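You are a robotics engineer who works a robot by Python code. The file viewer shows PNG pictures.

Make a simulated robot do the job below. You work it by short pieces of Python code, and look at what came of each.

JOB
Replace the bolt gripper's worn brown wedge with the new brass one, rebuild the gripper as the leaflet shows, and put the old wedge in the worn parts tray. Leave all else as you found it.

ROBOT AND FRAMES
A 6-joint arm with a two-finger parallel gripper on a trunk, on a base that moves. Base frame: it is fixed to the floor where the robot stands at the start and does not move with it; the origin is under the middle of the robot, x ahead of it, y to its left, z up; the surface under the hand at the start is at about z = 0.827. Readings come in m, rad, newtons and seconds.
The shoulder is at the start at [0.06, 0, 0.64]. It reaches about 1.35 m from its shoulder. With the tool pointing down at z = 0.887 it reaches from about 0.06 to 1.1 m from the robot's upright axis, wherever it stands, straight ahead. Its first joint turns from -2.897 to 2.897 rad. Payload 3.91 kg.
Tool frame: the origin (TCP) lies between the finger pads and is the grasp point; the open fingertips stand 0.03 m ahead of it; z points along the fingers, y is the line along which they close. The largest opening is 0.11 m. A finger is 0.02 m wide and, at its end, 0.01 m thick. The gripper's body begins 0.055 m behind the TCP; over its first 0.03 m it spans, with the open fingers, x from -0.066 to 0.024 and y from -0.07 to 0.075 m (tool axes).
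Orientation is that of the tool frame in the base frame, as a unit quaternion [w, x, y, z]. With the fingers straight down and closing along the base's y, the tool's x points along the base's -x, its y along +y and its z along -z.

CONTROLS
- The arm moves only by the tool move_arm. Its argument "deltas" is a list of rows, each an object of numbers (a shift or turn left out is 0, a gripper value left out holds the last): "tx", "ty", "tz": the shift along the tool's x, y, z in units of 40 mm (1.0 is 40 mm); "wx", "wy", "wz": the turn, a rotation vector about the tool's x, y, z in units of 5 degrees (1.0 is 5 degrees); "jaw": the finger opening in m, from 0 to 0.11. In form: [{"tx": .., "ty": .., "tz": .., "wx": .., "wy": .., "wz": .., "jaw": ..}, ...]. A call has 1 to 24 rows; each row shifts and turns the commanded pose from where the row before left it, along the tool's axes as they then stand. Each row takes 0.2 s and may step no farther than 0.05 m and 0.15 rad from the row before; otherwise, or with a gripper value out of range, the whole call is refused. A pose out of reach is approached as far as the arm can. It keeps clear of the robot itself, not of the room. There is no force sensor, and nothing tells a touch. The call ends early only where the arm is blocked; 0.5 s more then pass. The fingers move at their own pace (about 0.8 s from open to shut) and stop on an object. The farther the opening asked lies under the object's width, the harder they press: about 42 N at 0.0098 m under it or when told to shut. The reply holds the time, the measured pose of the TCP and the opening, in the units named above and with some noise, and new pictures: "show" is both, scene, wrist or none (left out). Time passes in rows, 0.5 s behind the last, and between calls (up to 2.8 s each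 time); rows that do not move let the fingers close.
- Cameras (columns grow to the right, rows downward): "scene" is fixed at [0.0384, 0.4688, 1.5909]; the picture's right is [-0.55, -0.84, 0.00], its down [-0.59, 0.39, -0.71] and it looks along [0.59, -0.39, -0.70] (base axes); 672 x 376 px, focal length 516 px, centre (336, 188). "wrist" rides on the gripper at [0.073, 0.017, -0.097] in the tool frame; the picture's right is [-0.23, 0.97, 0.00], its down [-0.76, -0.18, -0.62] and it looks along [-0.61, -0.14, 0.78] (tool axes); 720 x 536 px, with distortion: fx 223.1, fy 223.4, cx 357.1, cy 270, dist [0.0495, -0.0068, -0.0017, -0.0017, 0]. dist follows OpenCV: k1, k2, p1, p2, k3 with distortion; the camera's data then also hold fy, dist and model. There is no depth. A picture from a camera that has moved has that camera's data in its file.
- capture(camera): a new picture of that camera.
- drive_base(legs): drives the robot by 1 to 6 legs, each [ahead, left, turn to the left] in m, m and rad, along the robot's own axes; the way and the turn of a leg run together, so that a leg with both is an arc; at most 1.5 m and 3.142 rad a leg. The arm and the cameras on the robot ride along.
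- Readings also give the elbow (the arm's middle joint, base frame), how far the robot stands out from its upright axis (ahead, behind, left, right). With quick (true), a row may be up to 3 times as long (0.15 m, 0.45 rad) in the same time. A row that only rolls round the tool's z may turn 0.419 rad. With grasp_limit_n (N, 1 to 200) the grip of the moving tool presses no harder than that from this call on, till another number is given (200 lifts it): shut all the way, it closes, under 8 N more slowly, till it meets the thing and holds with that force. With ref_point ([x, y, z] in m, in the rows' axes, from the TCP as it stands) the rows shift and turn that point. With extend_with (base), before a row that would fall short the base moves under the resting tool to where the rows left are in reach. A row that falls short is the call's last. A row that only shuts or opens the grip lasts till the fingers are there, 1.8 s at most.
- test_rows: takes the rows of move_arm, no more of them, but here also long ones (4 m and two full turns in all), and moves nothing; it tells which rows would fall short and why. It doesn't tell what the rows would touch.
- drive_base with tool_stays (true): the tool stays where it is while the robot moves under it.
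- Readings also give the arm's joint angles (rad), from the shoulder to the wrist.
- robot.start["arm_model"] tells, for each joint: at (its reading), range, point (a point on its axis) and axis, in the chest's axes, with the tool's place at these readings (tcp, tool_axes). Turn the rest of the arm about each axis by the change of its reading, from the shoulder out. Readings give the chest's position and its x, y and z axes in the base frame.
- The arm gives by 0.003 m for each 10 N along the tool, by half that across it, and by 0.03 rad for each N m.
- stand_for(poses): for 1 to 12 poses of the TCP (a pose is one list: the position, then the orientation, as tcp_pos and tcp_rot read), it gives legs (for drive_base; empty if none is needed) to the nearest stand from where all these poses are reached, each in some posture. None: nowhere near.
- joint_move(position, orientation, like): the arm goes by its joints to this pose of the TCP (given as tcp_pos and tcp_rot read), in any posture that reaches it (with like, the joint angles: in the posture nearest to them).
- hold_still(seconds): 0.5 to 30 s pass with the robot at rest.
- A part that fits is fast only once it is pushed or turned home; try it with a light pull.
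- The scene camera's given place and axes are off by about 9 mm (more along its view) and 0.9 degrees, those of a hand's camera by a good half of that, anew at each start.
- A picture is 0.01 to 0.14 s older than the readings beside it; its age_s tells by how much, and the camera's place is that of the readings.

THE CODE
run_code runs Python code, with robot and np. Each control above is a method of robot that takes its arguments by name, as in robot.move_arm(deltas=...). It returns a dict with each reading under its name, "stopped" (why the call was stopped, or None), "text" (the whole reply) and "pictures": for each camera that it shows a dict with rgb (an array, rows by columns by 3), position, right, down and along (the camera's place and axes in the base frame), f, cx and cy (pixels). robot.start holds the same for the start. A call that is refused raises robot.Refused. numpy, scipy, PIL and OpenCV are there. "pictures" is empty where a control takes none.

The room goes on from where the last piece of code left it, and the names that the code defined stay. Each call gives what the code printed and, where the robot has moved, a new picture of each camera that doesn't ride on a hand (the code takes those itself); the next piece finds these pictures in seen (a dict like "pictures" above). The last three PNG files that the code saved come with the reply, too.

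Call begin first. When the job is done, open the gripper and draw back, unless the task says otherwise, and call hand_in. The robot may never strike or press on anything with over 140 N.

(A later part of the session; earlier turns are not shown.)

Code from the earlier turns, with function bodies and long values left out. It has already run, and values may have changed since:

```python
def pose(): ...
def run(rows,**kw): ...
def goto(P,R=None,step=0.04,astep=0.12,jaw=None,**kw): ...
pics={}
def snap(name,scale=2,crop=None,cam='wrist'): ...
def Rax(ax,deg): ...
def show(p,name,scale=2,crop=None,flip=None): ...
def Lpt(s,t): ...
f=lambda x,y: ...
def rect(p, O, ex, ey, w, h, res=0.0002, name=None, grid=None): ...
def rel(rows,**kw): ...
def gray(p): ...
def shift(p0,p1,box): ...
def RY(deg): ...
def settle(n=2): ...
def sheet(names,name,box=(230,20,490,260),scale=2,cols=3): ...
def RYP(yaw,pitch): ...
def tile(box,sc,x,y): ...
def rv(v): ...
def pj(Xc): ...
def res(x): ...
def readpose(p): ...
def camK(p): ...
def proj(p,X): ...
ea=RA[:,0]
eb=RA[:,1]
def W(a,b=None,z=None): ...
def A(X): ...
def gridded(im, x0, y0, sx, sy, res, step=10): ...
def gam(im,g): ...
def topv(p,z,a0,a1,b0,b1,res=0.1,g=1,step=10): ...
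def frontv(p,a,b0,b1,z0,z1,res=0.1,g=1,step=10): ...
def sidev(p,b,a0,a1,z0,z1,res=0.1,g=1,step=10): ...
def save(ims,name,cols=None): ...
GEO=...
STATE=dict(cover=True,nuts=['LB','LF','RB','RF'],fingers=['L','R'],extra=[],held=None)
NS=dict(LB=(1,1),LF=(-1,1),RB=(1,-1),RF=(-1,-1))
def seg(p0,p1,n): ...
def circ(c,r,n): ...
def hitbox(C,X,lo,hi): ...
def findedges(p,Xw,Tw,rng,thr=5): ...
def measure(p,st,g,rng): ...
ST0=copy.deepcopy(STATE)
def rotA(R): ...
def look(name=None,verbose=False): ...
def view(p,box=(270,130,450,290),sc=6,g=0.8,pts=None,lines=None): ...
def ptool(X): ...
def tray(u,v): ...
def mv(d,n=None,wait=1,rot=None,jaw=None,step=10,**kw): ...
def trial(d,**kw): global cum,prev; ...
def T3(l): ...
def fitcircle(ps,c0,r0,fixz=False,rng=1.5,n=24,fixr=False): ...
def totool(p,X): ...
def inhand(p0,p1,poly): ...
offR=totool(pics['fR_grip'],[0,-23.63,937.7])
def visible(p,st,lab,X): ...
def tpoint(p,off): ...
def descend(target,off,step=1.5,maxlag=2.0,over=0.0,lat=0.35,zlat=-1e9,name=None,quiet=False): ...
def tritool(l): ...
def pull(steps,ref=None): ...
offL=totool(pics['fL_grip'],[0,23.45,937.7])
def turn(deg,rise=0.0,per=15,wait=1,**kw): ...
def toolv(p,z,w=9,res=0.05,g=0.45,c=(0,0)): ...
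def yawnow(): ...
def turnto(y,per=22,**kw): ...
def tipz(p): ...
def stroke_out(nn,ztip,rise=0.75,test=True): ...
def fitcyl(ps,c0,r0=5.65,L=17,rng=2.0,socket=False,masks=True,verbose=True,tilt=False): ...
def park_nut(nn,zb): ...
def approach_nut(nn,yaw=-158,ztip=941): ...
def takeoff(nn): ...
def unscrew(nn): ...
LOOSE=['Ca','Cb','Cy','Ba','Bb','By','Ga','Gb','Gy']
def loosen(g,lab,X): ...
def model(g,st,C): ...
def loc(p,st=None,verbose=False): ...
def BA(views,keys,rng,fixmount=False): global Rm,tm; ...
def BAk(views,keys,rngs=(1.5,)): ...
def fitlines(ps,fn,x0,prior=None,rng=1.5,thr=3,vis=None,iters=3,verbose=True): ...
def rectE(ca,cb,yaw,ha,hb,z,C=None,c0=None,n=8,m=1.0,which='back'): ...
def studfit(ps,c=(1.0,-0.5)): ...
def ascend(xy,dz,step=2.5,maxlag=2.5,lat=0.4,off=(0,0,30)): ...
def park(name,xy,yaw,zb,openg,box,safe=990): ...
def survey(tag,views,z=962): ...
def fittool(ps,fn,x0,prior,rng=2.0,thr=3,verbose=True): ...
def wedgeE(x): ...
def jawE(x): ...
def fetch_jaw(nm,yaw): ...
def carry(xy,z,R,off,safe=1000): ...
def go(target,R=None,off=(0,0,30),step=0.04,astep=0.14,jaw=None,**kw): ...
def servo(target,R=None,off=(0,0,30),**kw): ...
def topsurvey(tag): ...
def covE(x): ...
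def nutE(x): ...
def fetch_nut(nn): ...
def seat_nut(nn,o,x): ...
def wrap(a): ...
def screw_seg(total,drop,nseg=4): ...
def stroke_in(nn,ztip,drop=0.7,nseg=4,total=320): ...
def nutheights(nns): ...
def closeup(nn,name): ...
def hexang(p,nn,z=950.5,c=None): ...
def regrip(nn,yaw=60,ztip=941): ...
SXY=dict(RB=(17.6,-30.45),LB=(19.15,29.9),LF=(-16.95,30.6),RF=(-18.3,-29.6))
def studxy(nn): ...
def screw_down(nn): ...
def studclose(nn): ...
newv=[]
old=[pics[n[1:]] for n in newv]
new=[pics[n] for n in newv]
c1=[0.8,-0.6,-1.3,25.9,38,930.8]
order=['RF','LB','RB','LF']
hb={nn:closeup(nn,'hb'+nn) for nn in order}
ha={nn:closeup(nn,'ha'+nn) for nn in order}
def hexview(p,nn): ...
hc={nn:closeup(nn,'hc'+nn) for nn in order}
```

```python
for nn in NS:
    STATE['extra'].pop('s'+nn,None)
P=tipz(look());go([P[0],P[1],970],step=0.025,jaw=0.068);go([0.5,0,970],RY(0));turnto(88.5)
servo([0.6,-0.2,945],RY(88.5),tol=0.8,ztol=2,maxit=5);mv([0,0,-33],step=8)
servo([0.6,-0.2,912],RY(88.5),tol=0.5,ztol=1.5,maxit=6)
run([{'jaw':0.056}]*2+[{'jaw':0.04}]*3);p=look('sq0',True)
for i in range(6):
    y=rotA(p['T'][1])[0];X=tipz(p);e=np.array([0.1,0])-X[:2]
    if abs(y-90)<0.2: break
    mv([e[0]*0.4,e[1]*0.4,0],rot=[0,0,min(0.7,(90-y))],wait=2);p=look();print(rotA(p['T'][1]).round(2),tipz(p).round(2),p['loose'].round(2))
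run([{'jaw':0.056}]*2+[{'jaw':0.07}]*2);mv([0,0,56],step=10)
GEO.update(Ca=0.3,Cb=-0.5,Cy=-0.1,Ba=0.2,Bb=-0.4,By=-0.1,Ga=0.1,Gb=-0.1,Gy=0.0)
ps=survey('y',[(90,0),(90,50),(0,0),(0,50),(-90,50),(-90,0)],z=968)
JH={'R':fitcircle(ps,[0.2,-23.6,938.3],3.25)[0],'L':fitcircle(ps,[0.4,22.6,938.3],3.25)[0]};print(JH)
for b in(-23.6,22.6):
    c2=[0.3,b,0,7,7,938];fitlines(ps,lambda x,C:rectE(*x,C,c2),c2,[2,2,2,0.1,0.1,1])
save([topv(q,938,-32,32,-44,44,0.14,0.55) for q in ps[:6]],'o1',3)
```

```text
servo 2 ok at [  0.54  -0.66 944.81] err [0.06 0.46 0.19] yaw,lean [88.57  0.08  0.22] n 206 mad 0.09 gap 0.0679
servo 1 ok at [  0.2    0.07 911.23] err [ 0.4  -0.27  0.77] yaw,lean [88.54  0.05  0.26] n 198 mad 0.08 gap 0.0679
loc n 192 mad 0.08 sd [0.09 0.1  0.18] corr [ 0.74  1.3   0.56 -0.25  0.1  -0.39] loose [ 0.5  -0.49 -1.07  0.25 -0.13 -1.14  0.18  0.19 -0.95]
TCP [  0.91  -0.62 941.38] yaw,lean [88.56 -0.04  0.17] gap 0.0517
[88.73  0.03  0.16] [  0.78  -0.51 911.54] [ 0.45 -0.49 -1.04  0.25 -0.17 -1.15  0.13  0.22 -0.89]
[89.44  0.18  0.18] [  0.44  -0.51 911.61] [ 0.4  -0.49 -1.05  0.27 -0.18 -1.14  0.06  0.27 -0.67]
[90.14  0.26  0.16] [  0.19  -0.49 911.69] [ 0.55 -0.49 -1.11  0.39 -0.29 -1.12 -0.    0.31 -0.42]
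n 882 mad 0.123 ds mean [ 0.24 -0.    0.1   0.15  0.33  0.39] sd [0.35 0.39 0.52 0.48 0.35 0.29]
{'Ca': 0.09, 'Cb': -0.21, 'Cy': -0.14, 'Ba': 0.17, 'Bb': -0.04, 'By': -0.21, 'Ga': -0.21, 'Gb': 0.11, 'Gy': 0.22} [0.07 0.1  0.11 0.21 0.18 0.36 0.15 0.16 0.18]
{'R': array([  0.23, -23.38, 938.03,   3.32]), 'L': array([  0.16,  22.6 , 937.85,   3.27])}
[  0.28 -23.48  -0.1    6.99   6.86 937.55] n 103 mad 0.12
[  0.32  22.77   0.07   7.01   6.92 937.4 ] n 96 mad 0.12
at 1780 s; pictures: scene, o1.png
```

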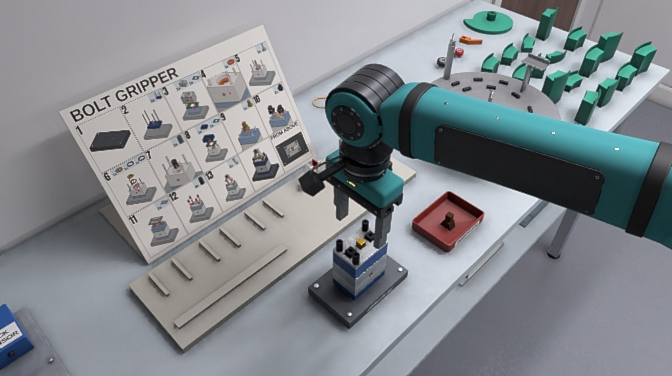

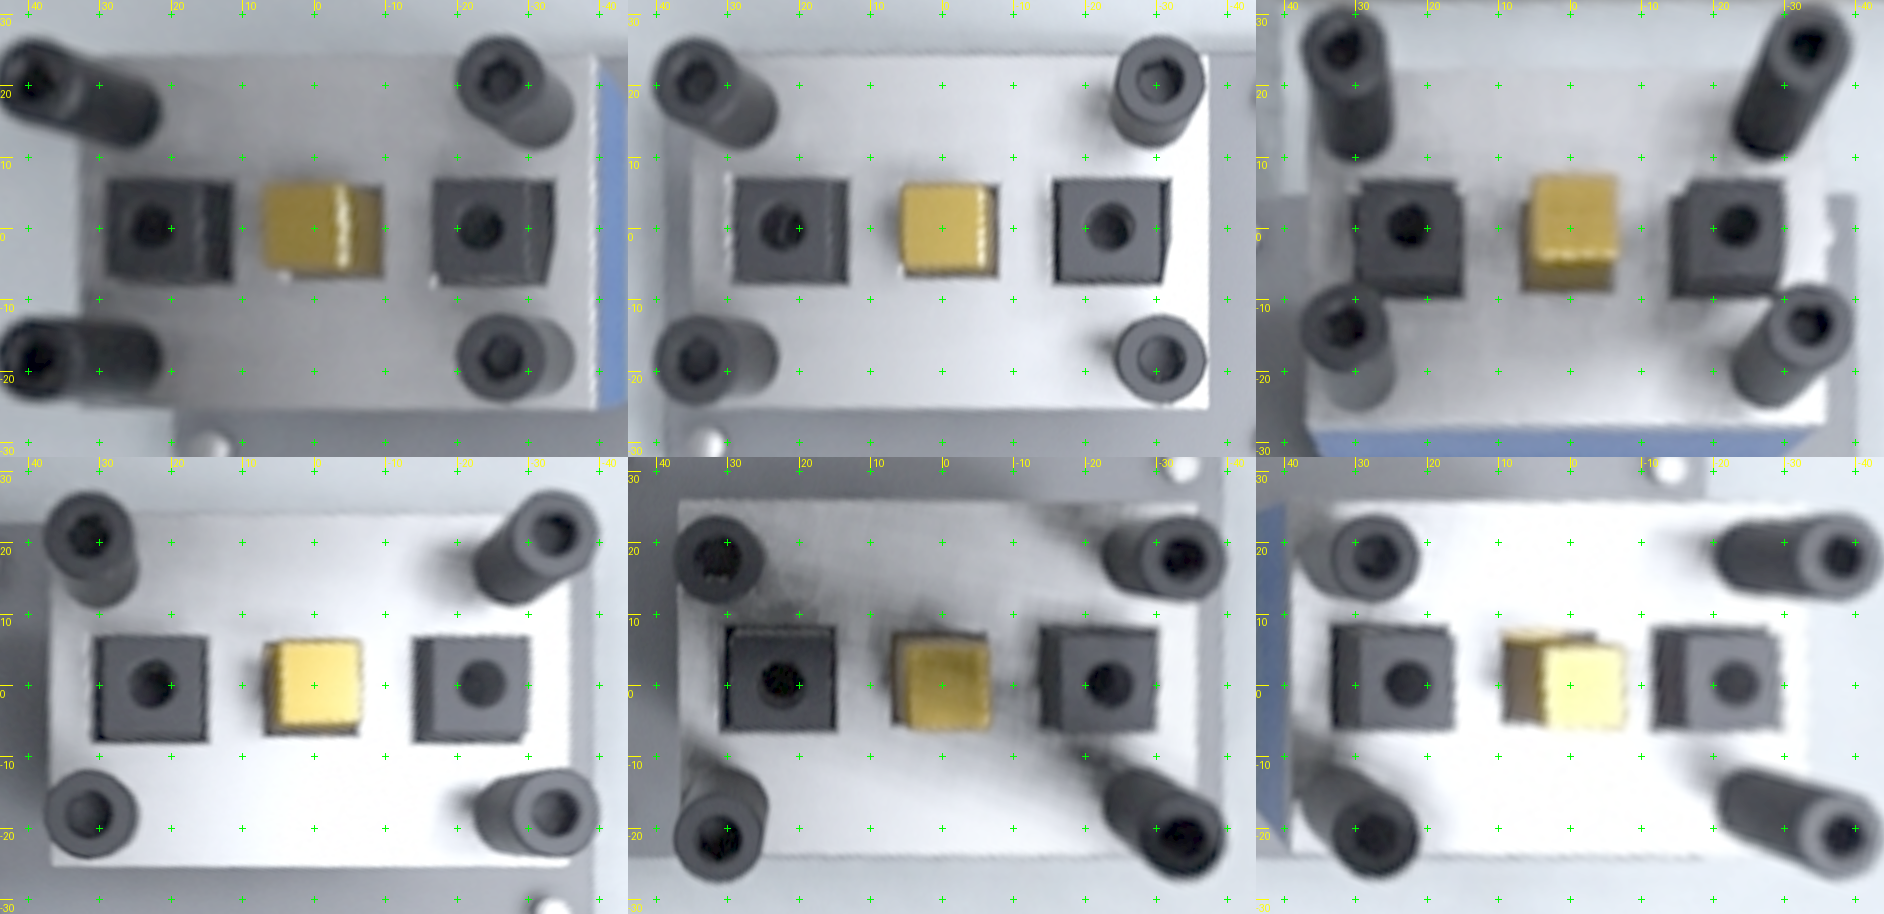

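```python
def finE(x):
    xb,xt,cy,zb=x   # pin's x as told by the foot and by the top
    return [seg([xb+7.0,cy-6,zb],[xb+7.0,cy+6,zb],10),seg([xt-16.5,cy-3,zb-52],[xt-16.5,cy-7,zb-52],3)[:2],seg([xt-9,cy-6,zb-52],[xt-9,cy+4,zb-52],8)]+[seg([xb+7,cy+s_*8,zb-1.5],[xb+7,cy+s_*8,zb-8],5) for s_ in(-1,1)]
def finE(x):
    xb,xt,cy,zb=x
    return [seg([xb+7.0,cy-6,zb],[xb+7.0,cy+6,zb],10),seg([xt-19,cy-6.5,zb-51.5],[xt-19,cy-3,zb-51.5],5)]+[seg([xb+7,cy+s_*8,zb-1.5],[xb+7,cy+s_*8,zb-8],5) for s_ in(-1,1)]
def fetch_finger(nm,yaw,H,off0):
    P=tipz(look());go([P[0],P[1],1000],step=0.03,jaw=0.03);turnto(yaw)
    go([H[0],H[1],1000],RY(yaw),off=off0*[1,0,1]);go([H[0],H[1],875],RY(yaw),off=off0*[1,0,1],step=0.03)
    o=off0*[1,0,1]
    servo([H[0],H[1],870],RY(yaw),off=o,tol=1,ztol=2,maxit=5);mv([0,0,-34],step=8)
    p=servo([H[0],H[1],834.5],RY(yaw),off=o,tol=0.45,ztol=0.7,name=nm+'_re_open')
    run([{'jaw':0.02}]*2+[{'jaw':0.0}]*3);pg=look(nm+'_re_grip');o=totool(pg,[H[0],H[1],834.45]);print('expected',o.round(2),pg['gap'])
    STATE['held']=([-16,-11,-5],[18,11,64]);STATE['extra'].pop(nm)
    out,lag=ascend(H[:2],12,step=3,off=o);assert lag<2.5
    mv([0,0,30],step=10,wait=2);pu=look(nm+'_re_up')
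    return o,pg,pu
H1=[240.0,-84.7];H2=[240.0,-139.7]
o,pg,pu=fetch_finger('fL',-90,H1,offL)
x0=fittool([pics['fL_up'],pics['jl1'],pics['jl2']],finE,[offL[0],offL[0],0,offL[2]],[2,2,1,0.05])
x1=fittool([pu],finE,[o[0],o[0],0,o[2]],[2,2,1,0.05]);print(offL)
save([view(q,(320,170,400,280),8,0.8,pts=ptool(np.vstack([e[0] for e in finE(x)]))) for q,x in ((pics['fL_up'],x0),(pu,x1))],'o1')
```

```text
servo 1 ok at [240.25 -85.02 871.09] err [-0.25  0.32 -1.09] yaw,lean [-90.32   0.29  -0.14] n 134 mad 0.09 gap 0.0298
servo 5 ok at [239.95 -84.74 834.88] err [ 0.05  0.04 -0.38] yaw,lean [-90.27   0.06  -0.22] n 84 mad 0.08 gap 0.0298
expected [ 7.55  0.   56.04] 0.0152
239.6,-84.7,835.8(+1.6) | 239.4,-84.7,838.4(+2.1) | 239.5,-84.3,842.4(+1.0) | 239.7,-84.6,845.2(+1.2) gap 0.0152
[ 7.48  8.36  0.13 55.2 ] n 72 mad 0.12
[ 7.03  7.55  0.24 56.04] n 20 mad 0.05
[ 7.2457 -0.1633 55.1937]
at 1797 s; pictures: scene, o1.png
```

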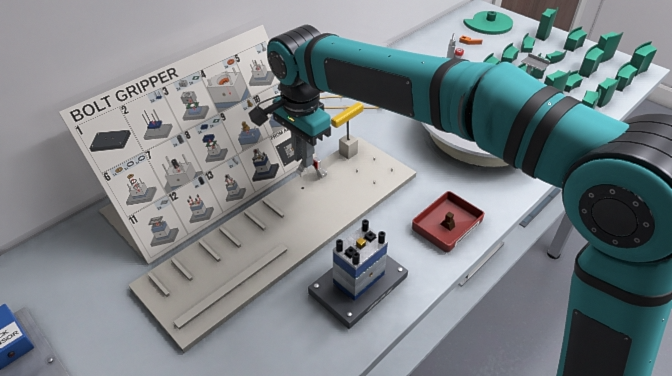

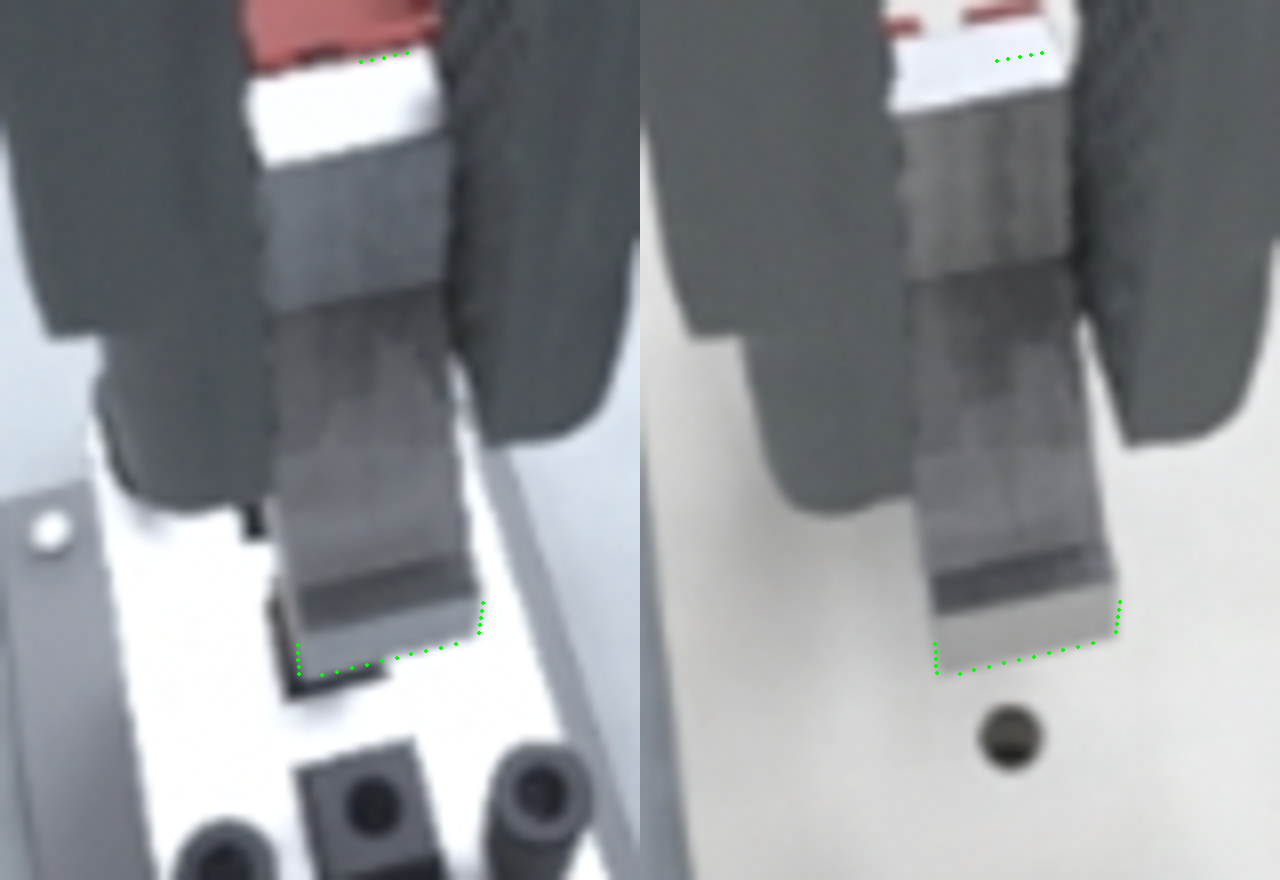

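```python
# profile lines: (outward offset from the pin, height above the foot)
PROF0=np.array([[-16.4,52.2],[-9.1,52.2],[-9.1,32.4],[3.0,10.3],[7.2,10.3],[7.2,0.0]])
def finP(pose_,prof,use=range(6),sides=True):
    cx,cy,zb,pit=pose_;R=Rax([0,1,0],pit);E=[seg([prof[i][0],-5.5,-prof[i][1]],[prof[i][0],4.5,-prof[i][1]],10) for i in use]
    if sides: E+=[seg([prof[5][0],s_*8,-1.5],[prof[5][0],s_*8,-8.5],5) for s_ in(-1,1)]
    return [(X@R.T+[cx,cy,zb],T@R.T) for X,T in E]
refs=[pics['fL_up'],pics['jl1'],pics['jl2']];useL=[1,2,3,4,5]
def calprof(refs,off0,use):
    pr=PROF0.copy()
    def fn(x):
        q=PROF0.copy();q[use,0]=x[1:];return finP([off0[0],x[0],off0[2],0],q,use)
    x=fittool(refs,fn,np.r_[0,PROF0[use,0]],[1]+[2]*len(use),rng=1.5);pr[use,0]=x[1:];return pr,x[0]
profL,cy0=calprof(refs,offL,useL)
xL=fittool([pu],lambda x:finP(x,profL,useL),[7.0,0.1,55.4,5.0],[2,1,0.5,3],rng=2.0)
save([view(q,(320,170,400,280),8,0.8,pts=ptool(np.vstack([e[0] for e in finP(x,profL,useL)]))) for q,x in ((pics['fL_up'],[offL[0],cy0,offL[2],0]),(pu,xL))],'o1')
```

```text
[ 0.12 -9.9  -9.83  3.41  7.36  7.22] n 178 mad 0.10
[ 7.4   0.3  55.22  6.49] n 60 mad 0.10
at 1797 s; pictures: o1.png
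```

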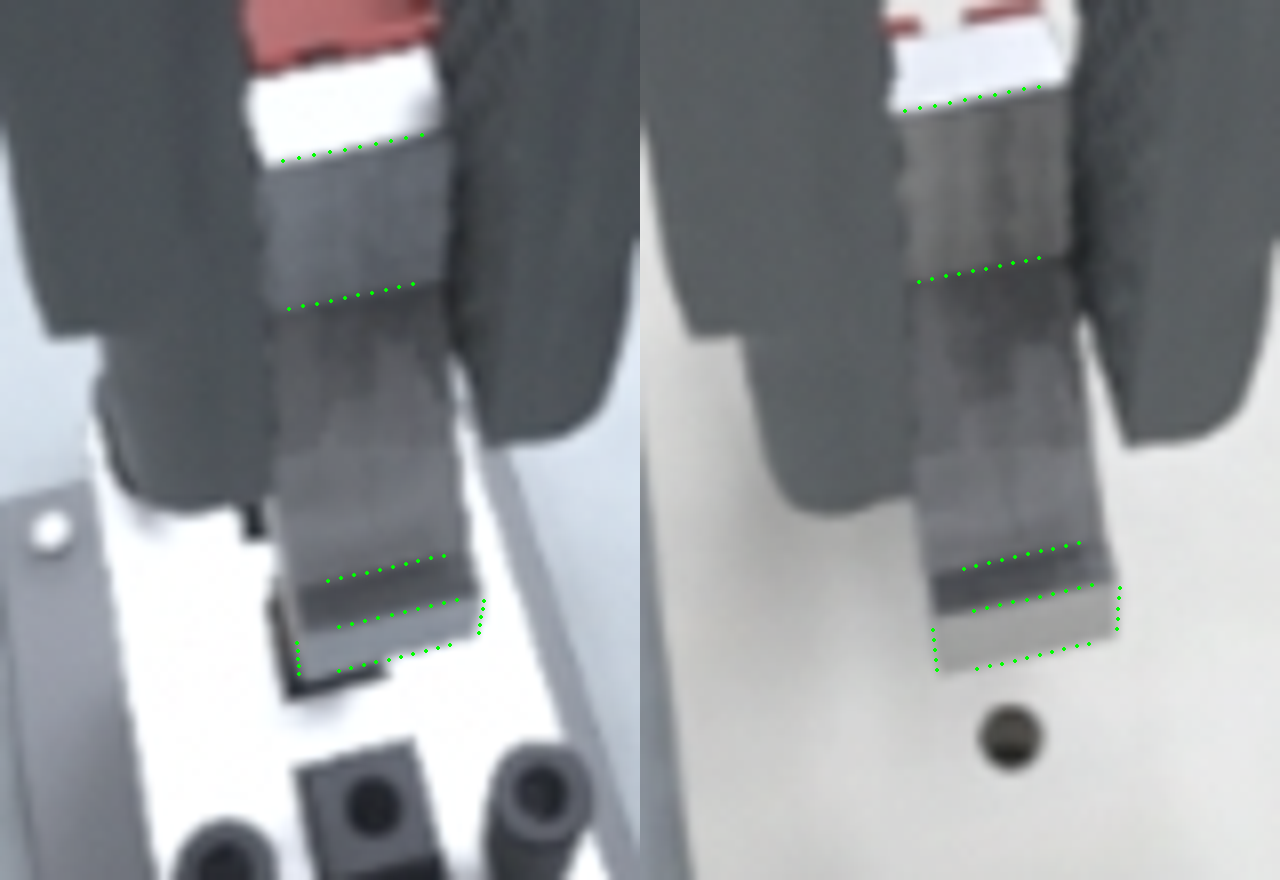

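```python
offF=np.array([xL[0],0.05,xL[2]]);RF_=RY(-90)@Rax([0,1,0],-xL[3]);tg=[0.2,22.7]
P=tipz(look());go([P[0],P[1],1030],step=0.03);go([*tg,985],RF_,off=offF);go([*tg,952],RF_,off=offF,step=0.012)
p=servo([*tg,948],RF_,off=offF,tol=0.35,ztol=0.8,rtol=0.35,maxit=12)
xx=fittool([p],lambda x:finP(x,profL,useL),xL,[1,1,0.3,2],rng=1.5)
p,lag=descend([*tg,937.8],offF,step=1.3,maxlag=2.0,over=1.0)
save(view(p,(300,160,420,280),7,0.7),'o1')
```

```text
servo 1 ok at [  0.34  22.69 948.11] err [-0.14  0.01 -0.11] yaw,lean [-89.79   0.18  -6.38] n 178 mad 0.12 gap 0.0152
[ 7.45  0.38 55.3   6.75] n 55 mad 0.11
0.3,23.1,946.3(-0.5) | 0.5,22.6,945.1(-0.4) | -0.2,22.7,943.9(-0.3) | -0.1,22.4,942.7(-0.2) | 0.0,23.0,940.5(-1.1) | 0.2,22.3,939.4(-1.0) | -0.2,22.6,938.1(-0.9) | 0.0,22.8,938.0(+0.3) | 0.3,22.9,937.6(+0.8) lean [-89.81  -0.04  -6.69] n 176 sd [0.15 0.2  0.24]
at 1809 s; pictures: scene, o1.png
```

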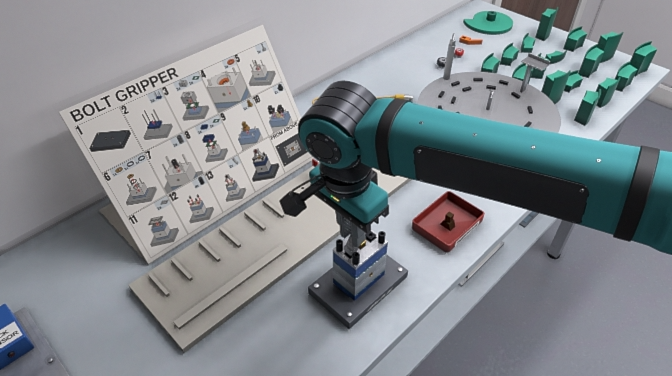

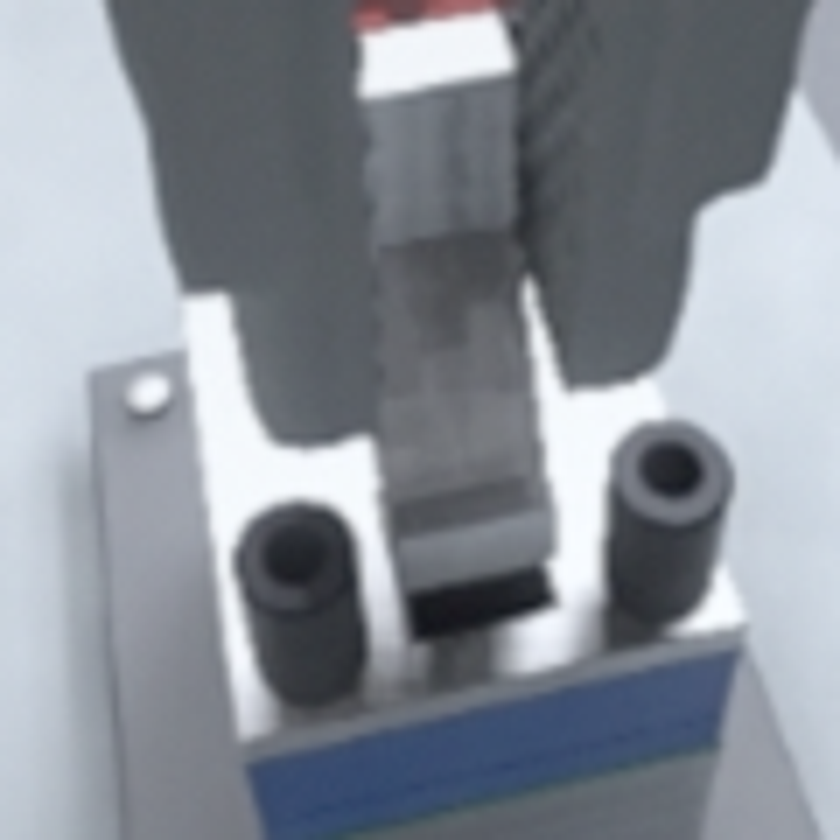

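```python
def steps(ds,off):
    c=0;log=[]
    for d in ds:
        mv([0,0,d],wait=2);c+=d;p=look();X=tpoint(p,off);log.append(f'{c:+.1f}: {X[2]:.2f} ({X[0]:.1f},{X[1]:.1f}) lean {rotA(p["T"][1])[2]:.1f}')
    print(' | '.join(log));return p
p=steps([-1.5,-1.5,-1.5,-1],offF)
xx=fittool([p],lambda x:finP(x,profL,useL),xL,[1,1,0.3,2],rng=1.5)
p=steps([3,3,1,0.8,0.7],offF)
xx=fittool([p],lambda x:finP(x,profL,useL),xL,[1,1,0.3,2],rng=1.5)
```

```text
-1.5: 937.70 (0.1,22.9) lean -6.7 | -3.0: 937.79 (0.2,22.9) lean -6.6 | -4.5: 937.80 (0.3,22.8) lean -6.6 | -5.5: 937.72 (0.4,22.9) lean -6.8
[ 7.42  0.55 55.26  6.7 ] n 59 mad 0.16
+3.0: 937.69 (0.4,22.8) lean -6.7 | +6.0: 937.83 (0.4,22.8) lean -6.8 | +7.0: 937.90 (1.0,22.8) lean -6.7 | +7.8: 937.90 (1.0,22.8) lean -6.7 | +8.5: 938.00 (0.7,22.9) lean -6.7
[ 7.42  0.4  55.32  6.77] n 60 mad 0.14
at 1815 s; pictures: scene
```

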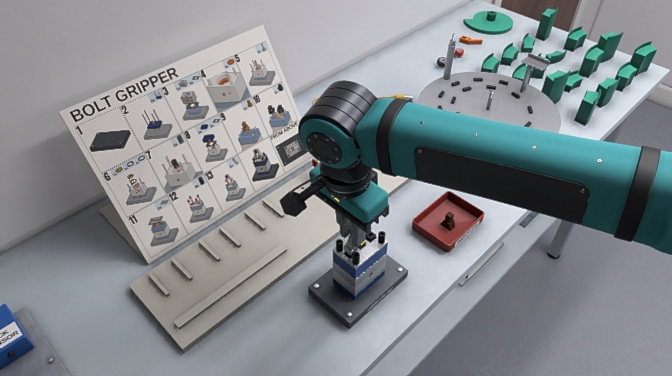

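```python
p=steps([0.5,0.5],offF)
p=steps([-3,-3,-2,2.5,2.5],offF)
run([{'jaw':0.02}]*2+[{'jaw':0.03}]*2);STATE['held']=None;STATE['fingers']=['L']
p=look();print('free z',tpoint(p,offF))
mv([0,3,45],step=10,wait=2)
go([0,10,1020],RY(-90));settle();p=look('fL_done',True)
save(view(p,(290,110,430,250),6,0.7),'o1')
```

```text
+0.5: 938.06 (0.5,22.9) lean -6.7 | +1.0: 938.24 (0.6,22.7) lean -6.6
-3.0: 938.00 (0.8,23.2) lean -6.6 | -6.0: 937.69 (0.7,23.4) lean -6.7 | -8.0: 937.77 (0.9,23.3) lean -6.6 | -5.5: 937.71 (0.7,23.3) lean -6.7 | -3.0: 937.80 (0.4,23.3) lean -6.7
free z [ -0.1601  22.9009 937.7039]
loc n 166 mad 0.12 sd [0.2  0.23 0.3 ] corr [ 0.47  0.21 -0.4  -0.68  0.6   0.38] loose [ 0.08 -0.21 -0.13  0.13 -0.08 -0.17 -0.09  0.07  0.15]
TCP [  -0.49   10.48 1049.76] yaw,lean [-90.25  -0.09  -0.27] gap 0.0301
at 1824 s; pictures: scene, o1.png
```

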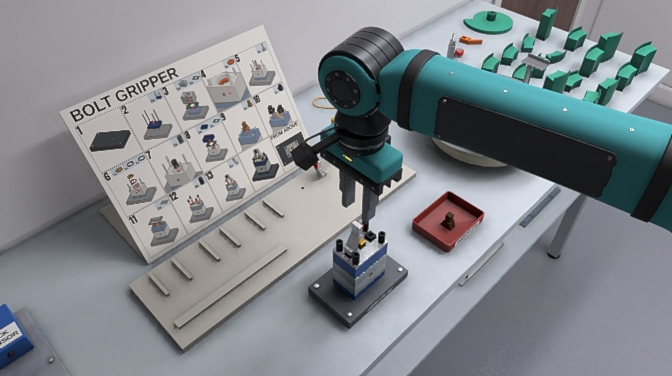

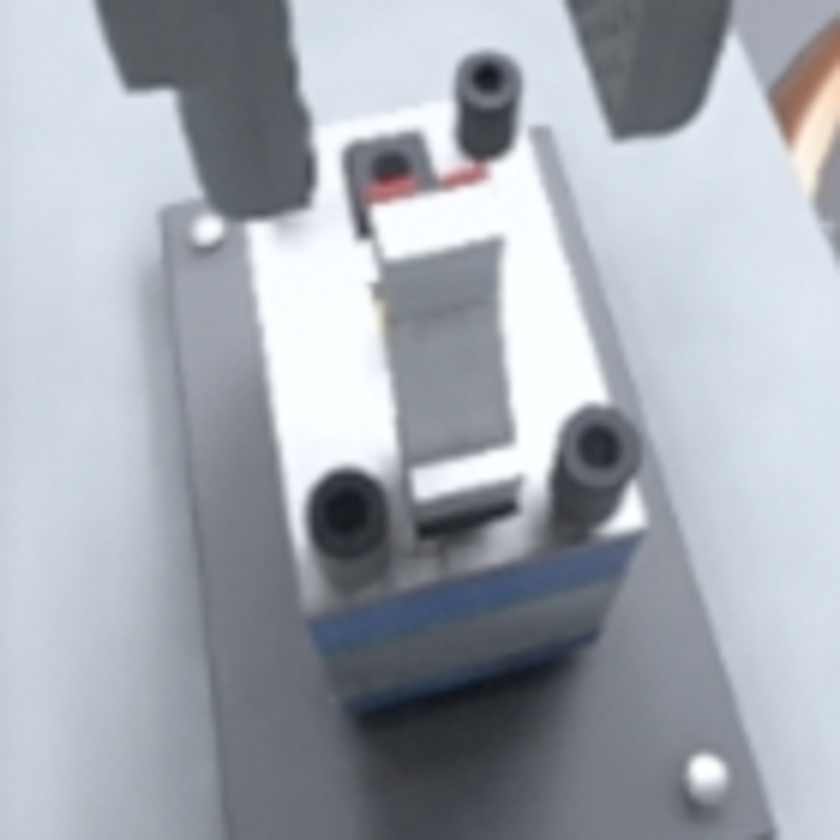

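```python
go([60,-40,1030],RY(-90));turnto(90)
o,pg,pu=fetch_finger('fR',90,H2,offR)
useR=[1,2,4,5]
profR,cy0=calprof([pics['fR_up'],pics['jr1'],pics['jr2']],offR,useR)
xR=fittool([pu],lambda x:finP(x,profR,useR),[o[0],0.1,o[2]-0.7,6.0],[2,1,0.5,3],rng=2.5)
save([view(q,(320,170,400,280),8,0.8,pts=ptool(np.vstack([e[0] for e in finP(x,profR,useR)]))) for q,x in ((pics['fR_up'],[offR[0],cy0,offR[2],0]),(pu,xR))],'o1')
```

```text
servo 2 ok at [ 239.82 -140.53  870.06] err [ 0.18  0.83 -0.06] yaw,lean [90.22  0.15 -0.12] n 79 mad 0.05 gap 0.0301
servo 5 ok at [ 239.65 -139.7   834.48] err [0.35 0.   0.02] yaw,lean [90.17  0.17 -0.09] n 29 mad 0.05 gap 0.0301
expected [ 7.61  0.19 54.54] 0.0151
240.2,-140.3,837.2(+0.3) | 240.4,-139.5,839.8(+0.6) | 239.9,-139.6,842.6(+0.9) | 240.2,-138.7,846.3(+0.1) gap 0.0153
[ 0.05 -8.99 -9.73  6.78  7.47] n 143 mad 0.10
[ 7.39 -0.03 53.68 -0.26] n 47 mad 0.10
at 1844 s; pictures: scene, o1.png
```

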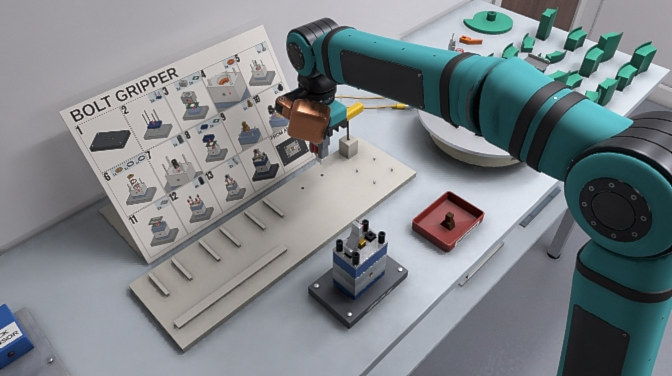

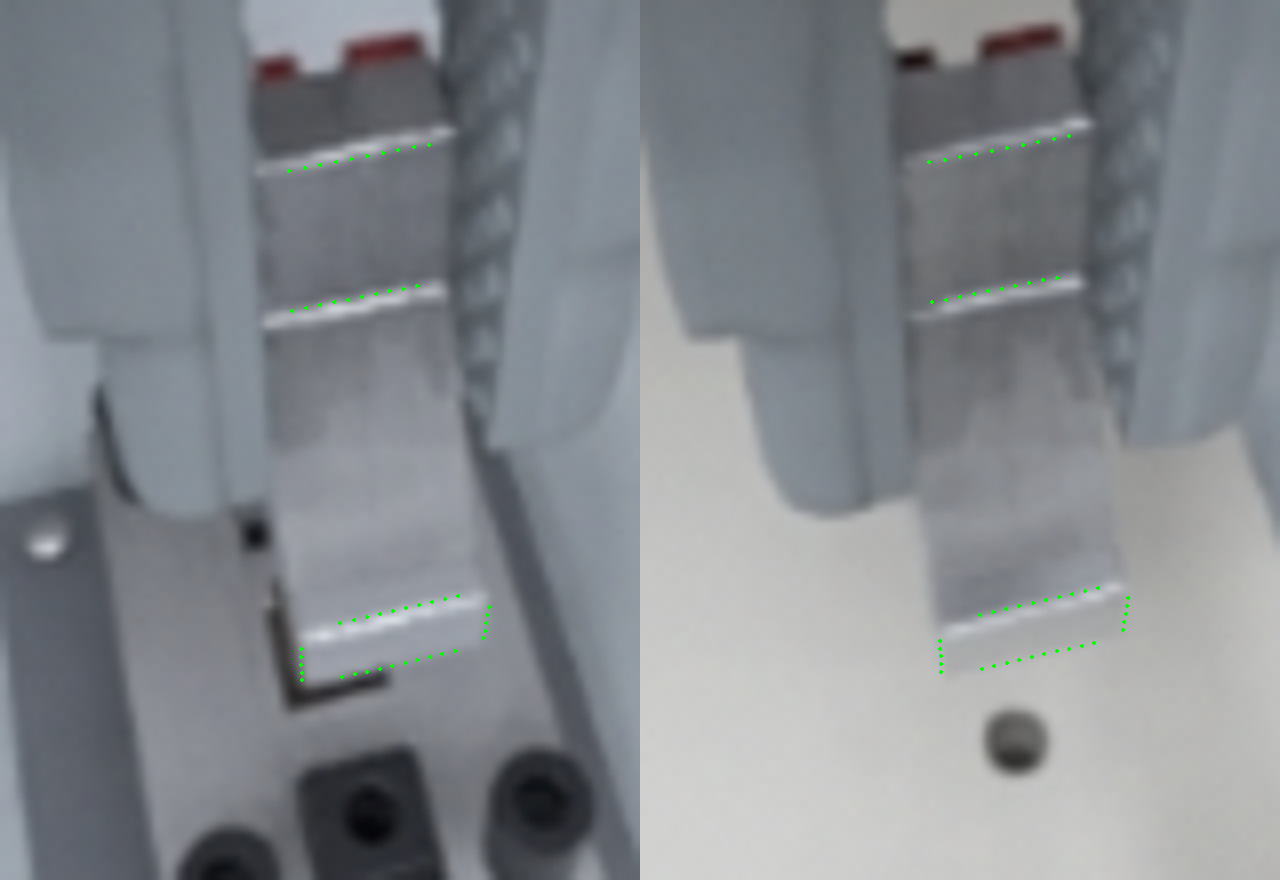

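```python
xR=fittool([pu],lambda x:finP(x,profR,useR),[7.0,0.0,54.3,0.0],[2,1,0.1,3],rng=1.5)
offF=np.array([xR[0],-0.1,xR[2]]);RF_=RY(90)@Rax([0,1,0],-xR[3])
P=tipz(look());go([P[0],P[1],1040],step=0.03);go([0,10,1040],RY(90));settle();p1=look('fr1')
go([0,-16,1035],RY(90));settle();p2=look('fr2');go([0,-16,1005],RY(90),step=0.015);settle();p3=look('fr3')
h=fitcircle([p1,p2,p3],[0.25,-23.4,937.9],3.25,fixz=True);print(h)
tg=[h[0][0],h[0][1]]
go([*tg,952],RF_,off=offF,step=0.012)
p=servo([*tg,948],RF_,off=offF,tol=0.35,ztol=0.8,rtol=0.35,maxit=12)
p,lag=descend([*tg,937.8],offF,step=1.3,maxlag=2.0,over=1.0)
save(view(p,(300,160,420,280),7,0.7),'o1')
```

```text
[ 7.19 -0.11 54.29  0.03] n 47 mad 0.11
(array([  0.26, -23.56, 937.9 ,   3.16]), np.float64(0.1))
servo 12 NOT OK at [ -0.11 -22.92 948.2 ] err [ 0.37 -0.64 -0.2 ] yaw,lean [89.77  0.02 -0.11] n 180 mad 0.11 gap 0.0153
0.2,-23.7,946.9(-0.0) | -0.4,-22.5,945.4(-0.2) | -0.1,-22.9,944.0(-0.2) | 0.1,-22.9,942.1(-0.9) | 0.4,-23.5,941.1(-0.6) | 0.9,-23.5,939.3(-1.1) | 1.2,-24.0,939.1(-0.0) | 0.5,-24.2,937.9(+0.1) | 0.0,-23.8,937.7(+0.9) lean [89.77 -0.07  0.07] n 178 sd [0.14 0.2  0.21]
at 1868 s; pictures: scene, o1.png
```

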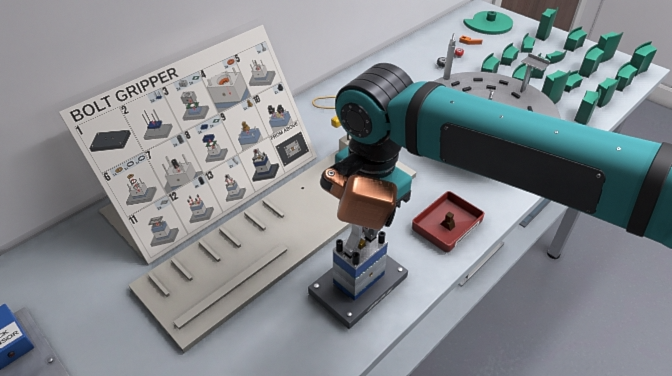

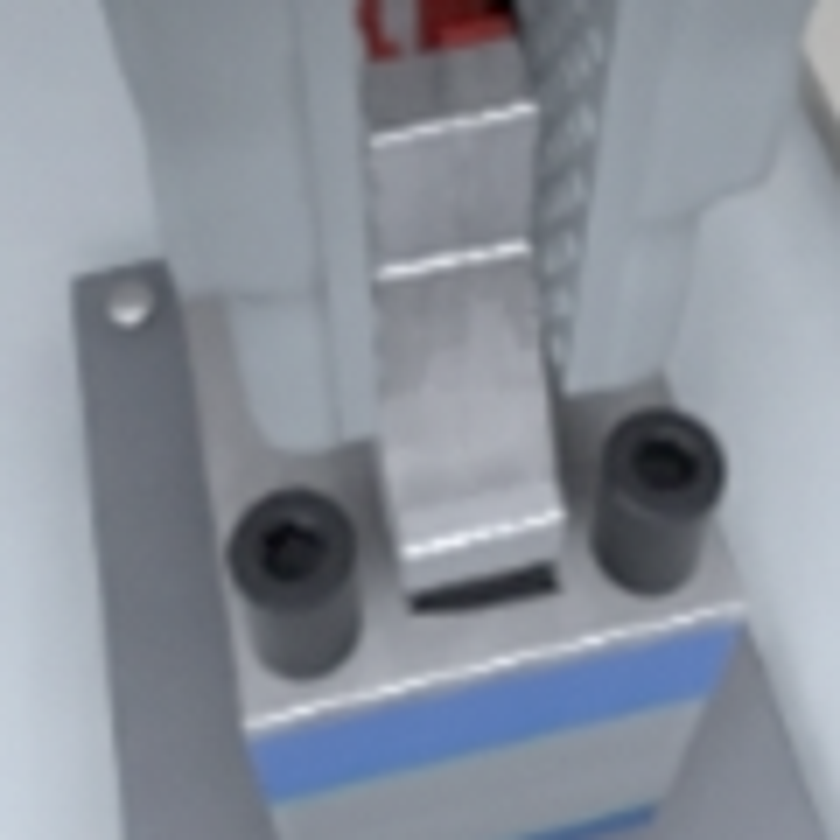

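```python
p=steps([-1.5,-1.5,-1.5,-1],offF)
p=steps([3,3,1,0.8,0.7,0.5],offF)
zpull=tpoint(p,offF)[2]
p=steps([-3,-3,-2,2.5,2.5],offF)
run([{'jaw':0.02}]*2+[{'jaw':0.03}]*2);STATE['held']=None;STATE['fingers']=['L','R']
p=look();print('free z',tpoint(p,offF),'pull mm',tpoint(p,offF)[2]+3-zpull)
mv([0,-2,45],step=10,wait=2)
go([0,0,1030],RY(90),jaw=0.11)
fin=[]
for nm in ['c7','c10','c11','c12','c13','c14','c0','c5']:
    P,R=pics[nm]['T']
    go(A(P),R,off=(0,0,0),astep=0.13);settle();look('f'+nm);fin.append('f'+nm)
save([frontv(pics[n],-8,-45,45,920,1000,0.1) for n in ('c12','fc12')],'o1')
sheet(['c11','c13','c5','fc11','fc13','fc5'],'o2',box=(270,40,450,240),scale=3.4)
```

```text
-1.5: 937.56 (-0.1,-23.9) lean 0.2 | -3.0: 937.56 (-0.0,-23.9) lean 0.3 | -4.5: 937.72 (0.1,-23.9) lean 0.0 | -5.5: 937.66 (0.0,-23.9) lean 0.1
+3.0: 937.72 (-0.1,-23.8) lean 0.0 | +6.0: 937.76 (-0.1,-23.8) lean 0.1 | +7.0: 938.01 (-0.1,-23.7) lean 0.3 | +7.8: 938.02 (-0.3,-23.8) lean 0.3 | +8.5: 937.94 (-0.1,-24.0) lean 0.4 | +9.0: 940.99 (-0.5,-24.8) lean 0.4
-3.0: 937.66 (-0.6,-24.8) lean 0.2 | -6.0: 937.56 (-0.6,-24.5) lean -0.0 | -8.0: 937.50 (-0.7,-24.3) lean -0.1 | -5.5: 937.57 (-0.7,-24.1) lean -0.1 | -3.0: 938.26 (-0.5,-22.9) lean 0.2
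free z [ -0.6987 -23.8446 938.5489] pull mm 0.5594599695219813
at 1901 s; pictures: scene, o1.png, o2.png
```

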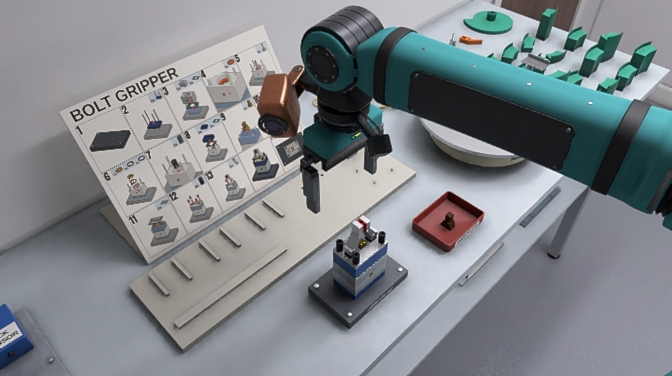

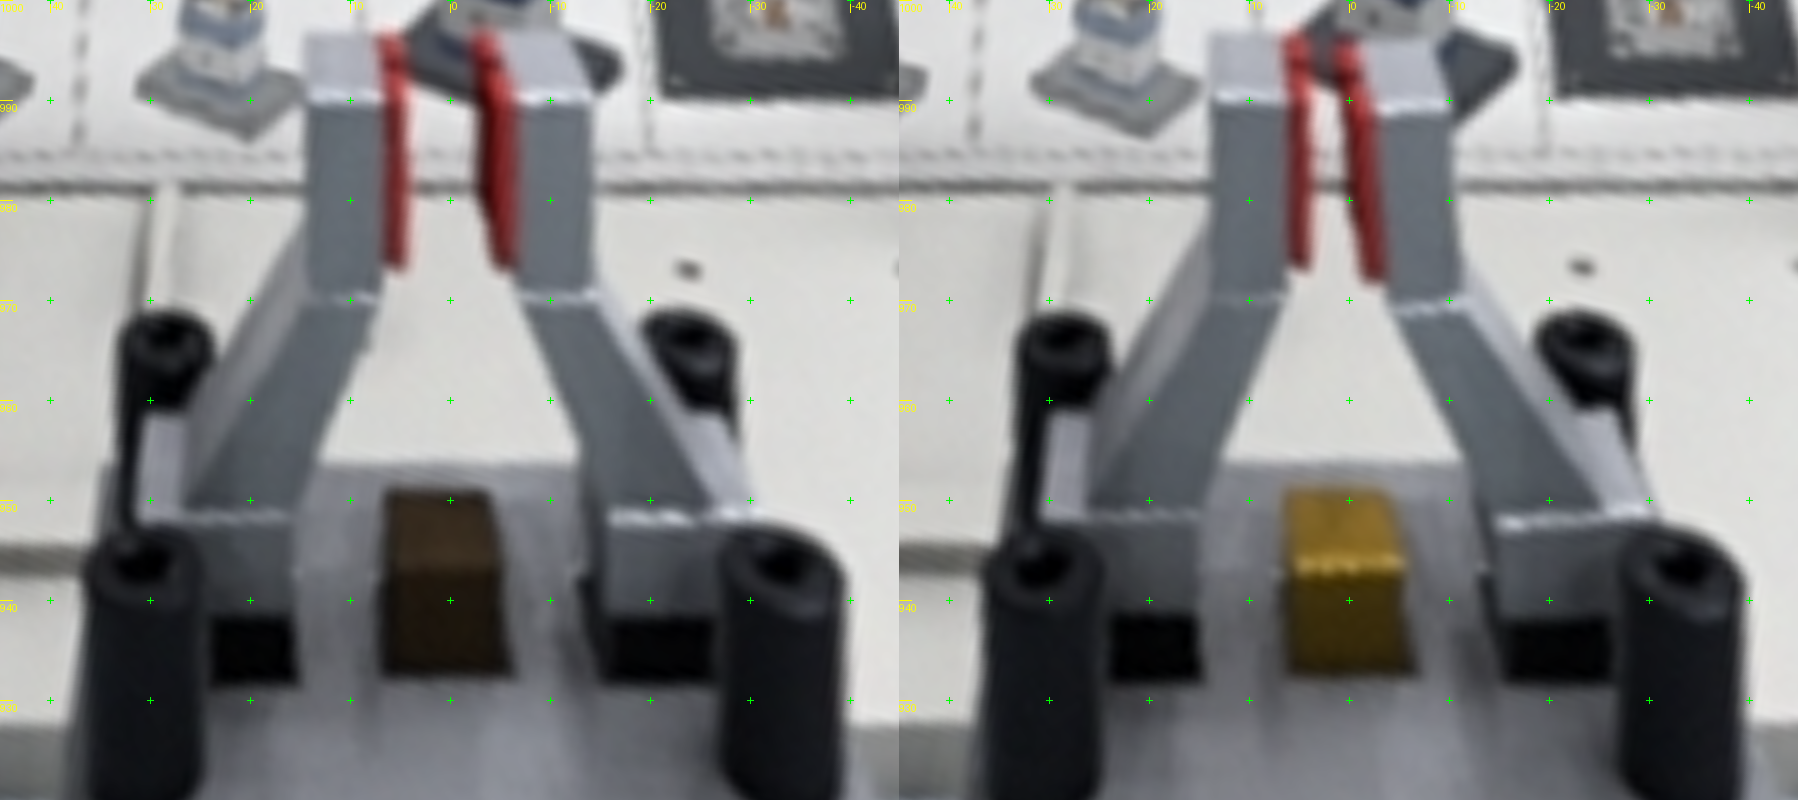

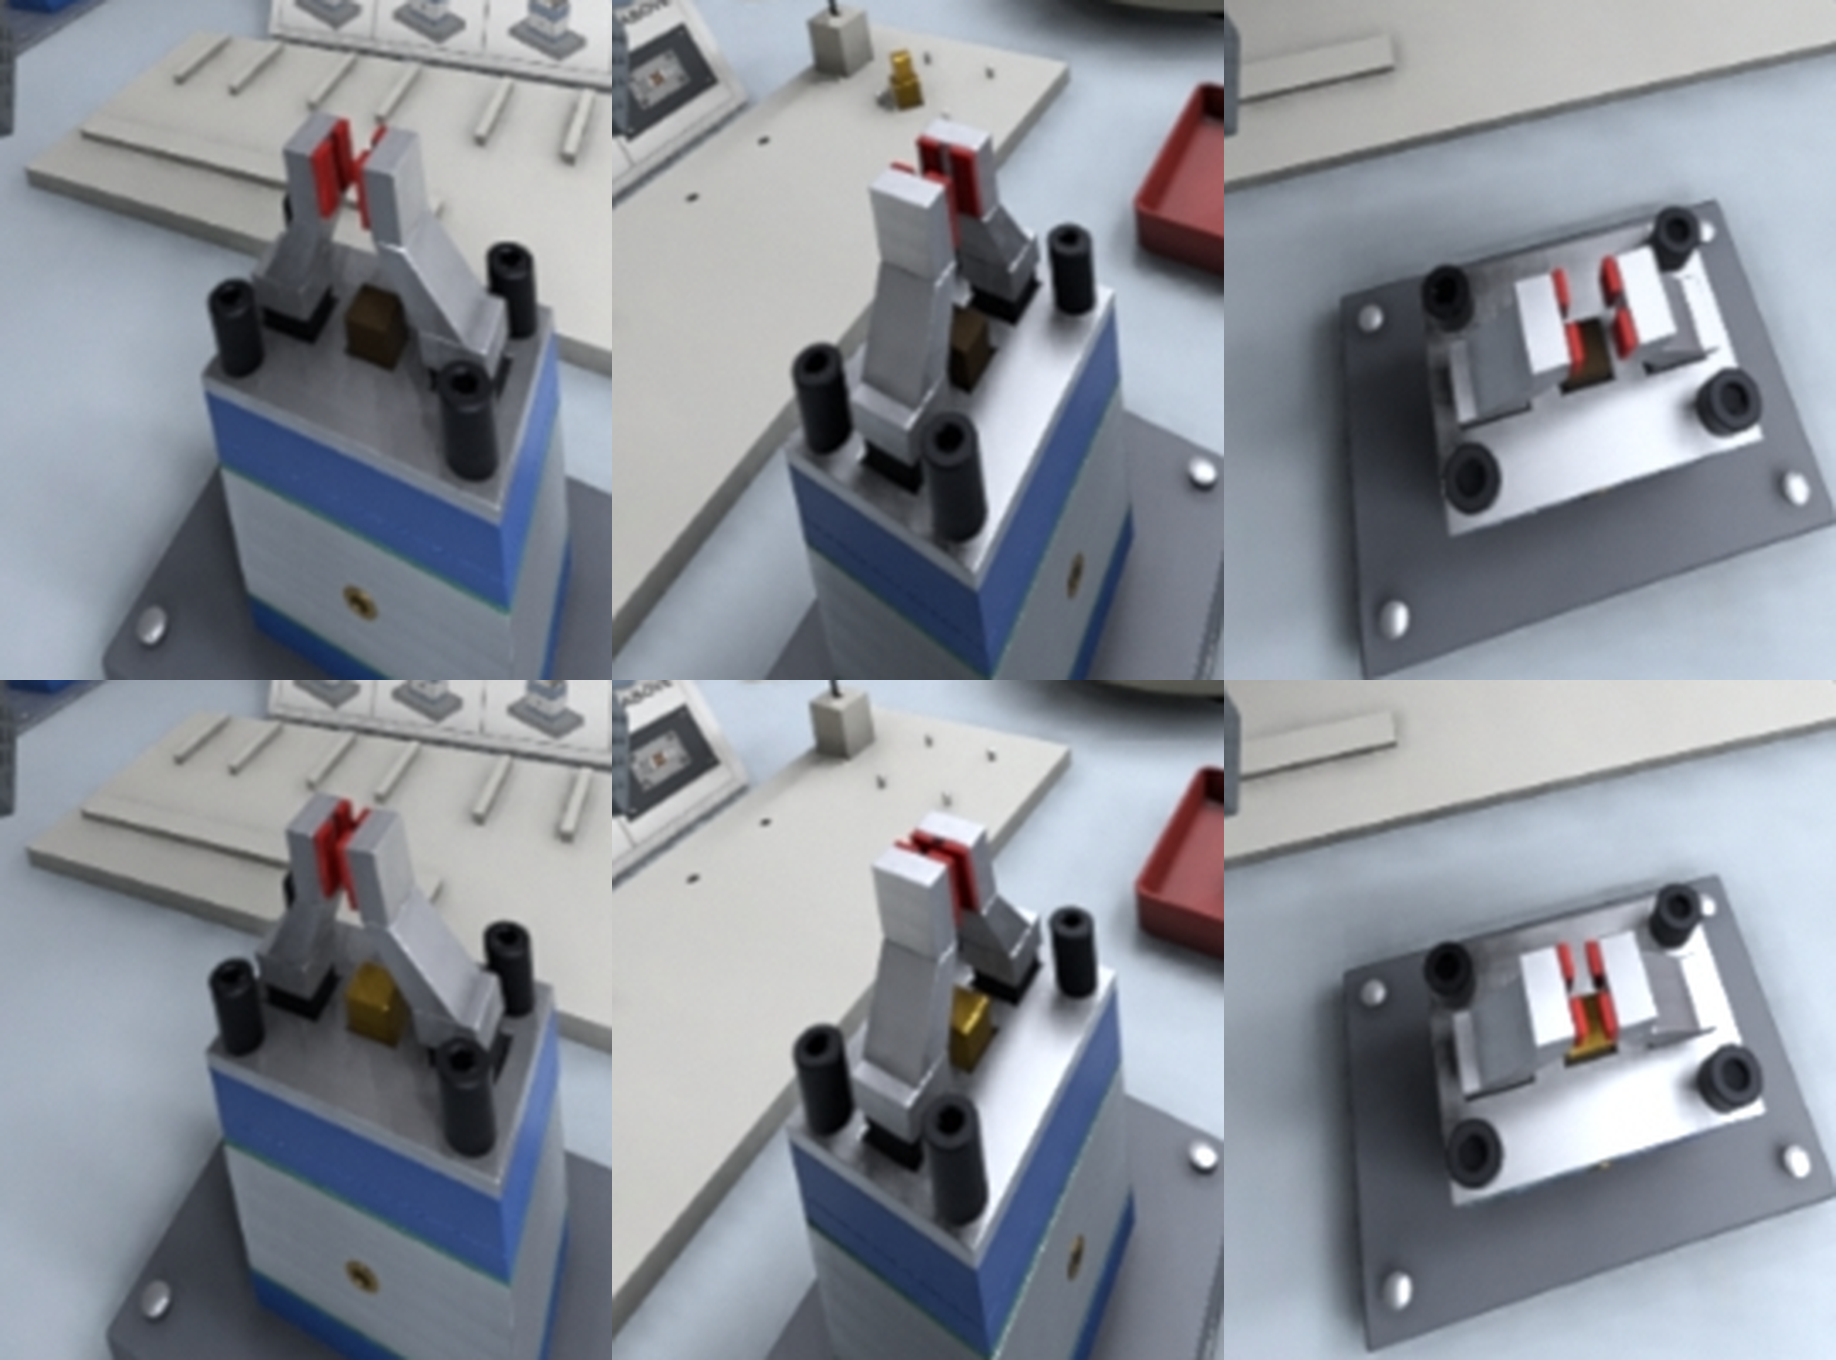

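```python
go([0,-15,1020],RY(0),jaw=0.032);turnto(90)
servo([0,-15,1000],RY(90),tol=1,ztol=2,maxit=5);mv([0,0,-38],step=9)
p=servo([0.1,-15,962],RY(90),tol=0.5,ztol=1.0,maxit=8)
run([{'jaw':0.02}]*2+[{'jaw':0.0}]*3);pg=look('fR2_grip');o=totool(pg,[0.2,-23.5,938.2]);print(o)
STATE['fingers']=['L'];STATE['held']=([-16,-11,-5],[18,11,64])
out,lag=ascend([0.1,-23.6],12,step=2,off=o,maxlag=4.5);assert lag<2.5
mv([0,-6,0],step=3);mv([0,0,45],step=10,wait=2);pu=look('fR2_up')
xR=fittool([pu],lambda x:finP(x,profR,useR),[o[0],-0.1,o[2],4.0],[2,1,0.3,3],rng=2.0)
go([0,0,1030],RY(90));settle();p1=look('fr1');go([0,30,1030],RY(90));settle();p2=look('fr2')
h=fitcircle([pu,p1,p2],[0.1,-23.6,937.9],3.25,fixz=True);print(h)
save([view(pu,(320,150,400,280),7,0.8,pts=ptool(np.vstack([e[0] for e in finP(xR,profR,useR)]))),topv(p2,938,-20,20,-45,5,0.08,0.5)],'o1')
```

```text
servo 2 ok at [ -0.15 -14.78 999.5 ] err [ 0.15 -0.22  0.5 ] yaw,lean [90.05 -0.07 -0.3 ] n 168 mad 0.09 gap 0.0318
servo 8 NOT OK at [ -0.02 -15.04 960.98] err [0.12 0.04 1.02] yaw,lean [90.04  0.14  0.04] n 166 mad 0.11 gap 0.0318
[ 7.5346 -0.1319 52.5402]
0.1,-23.3,938.7(+1.5) | 0.4,-23.4,943.4(-1.2) | -0.1,-23.6,945.3(-1.0) | -0.6,-23.4,947.5(-1.2) | -0.7,-23.0,948.7(-0.5) | 0.2,-22.8,949.9(+0.4) gap 0.0149
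[ 7.23  0.5  52.52  3.9 ] n 49 mad 0.10
(array([ -0.36, -23.15, 937.9 ,   3.15]), np.float64(0.11))
at 1924 s; pictures: scene, o1.png
```

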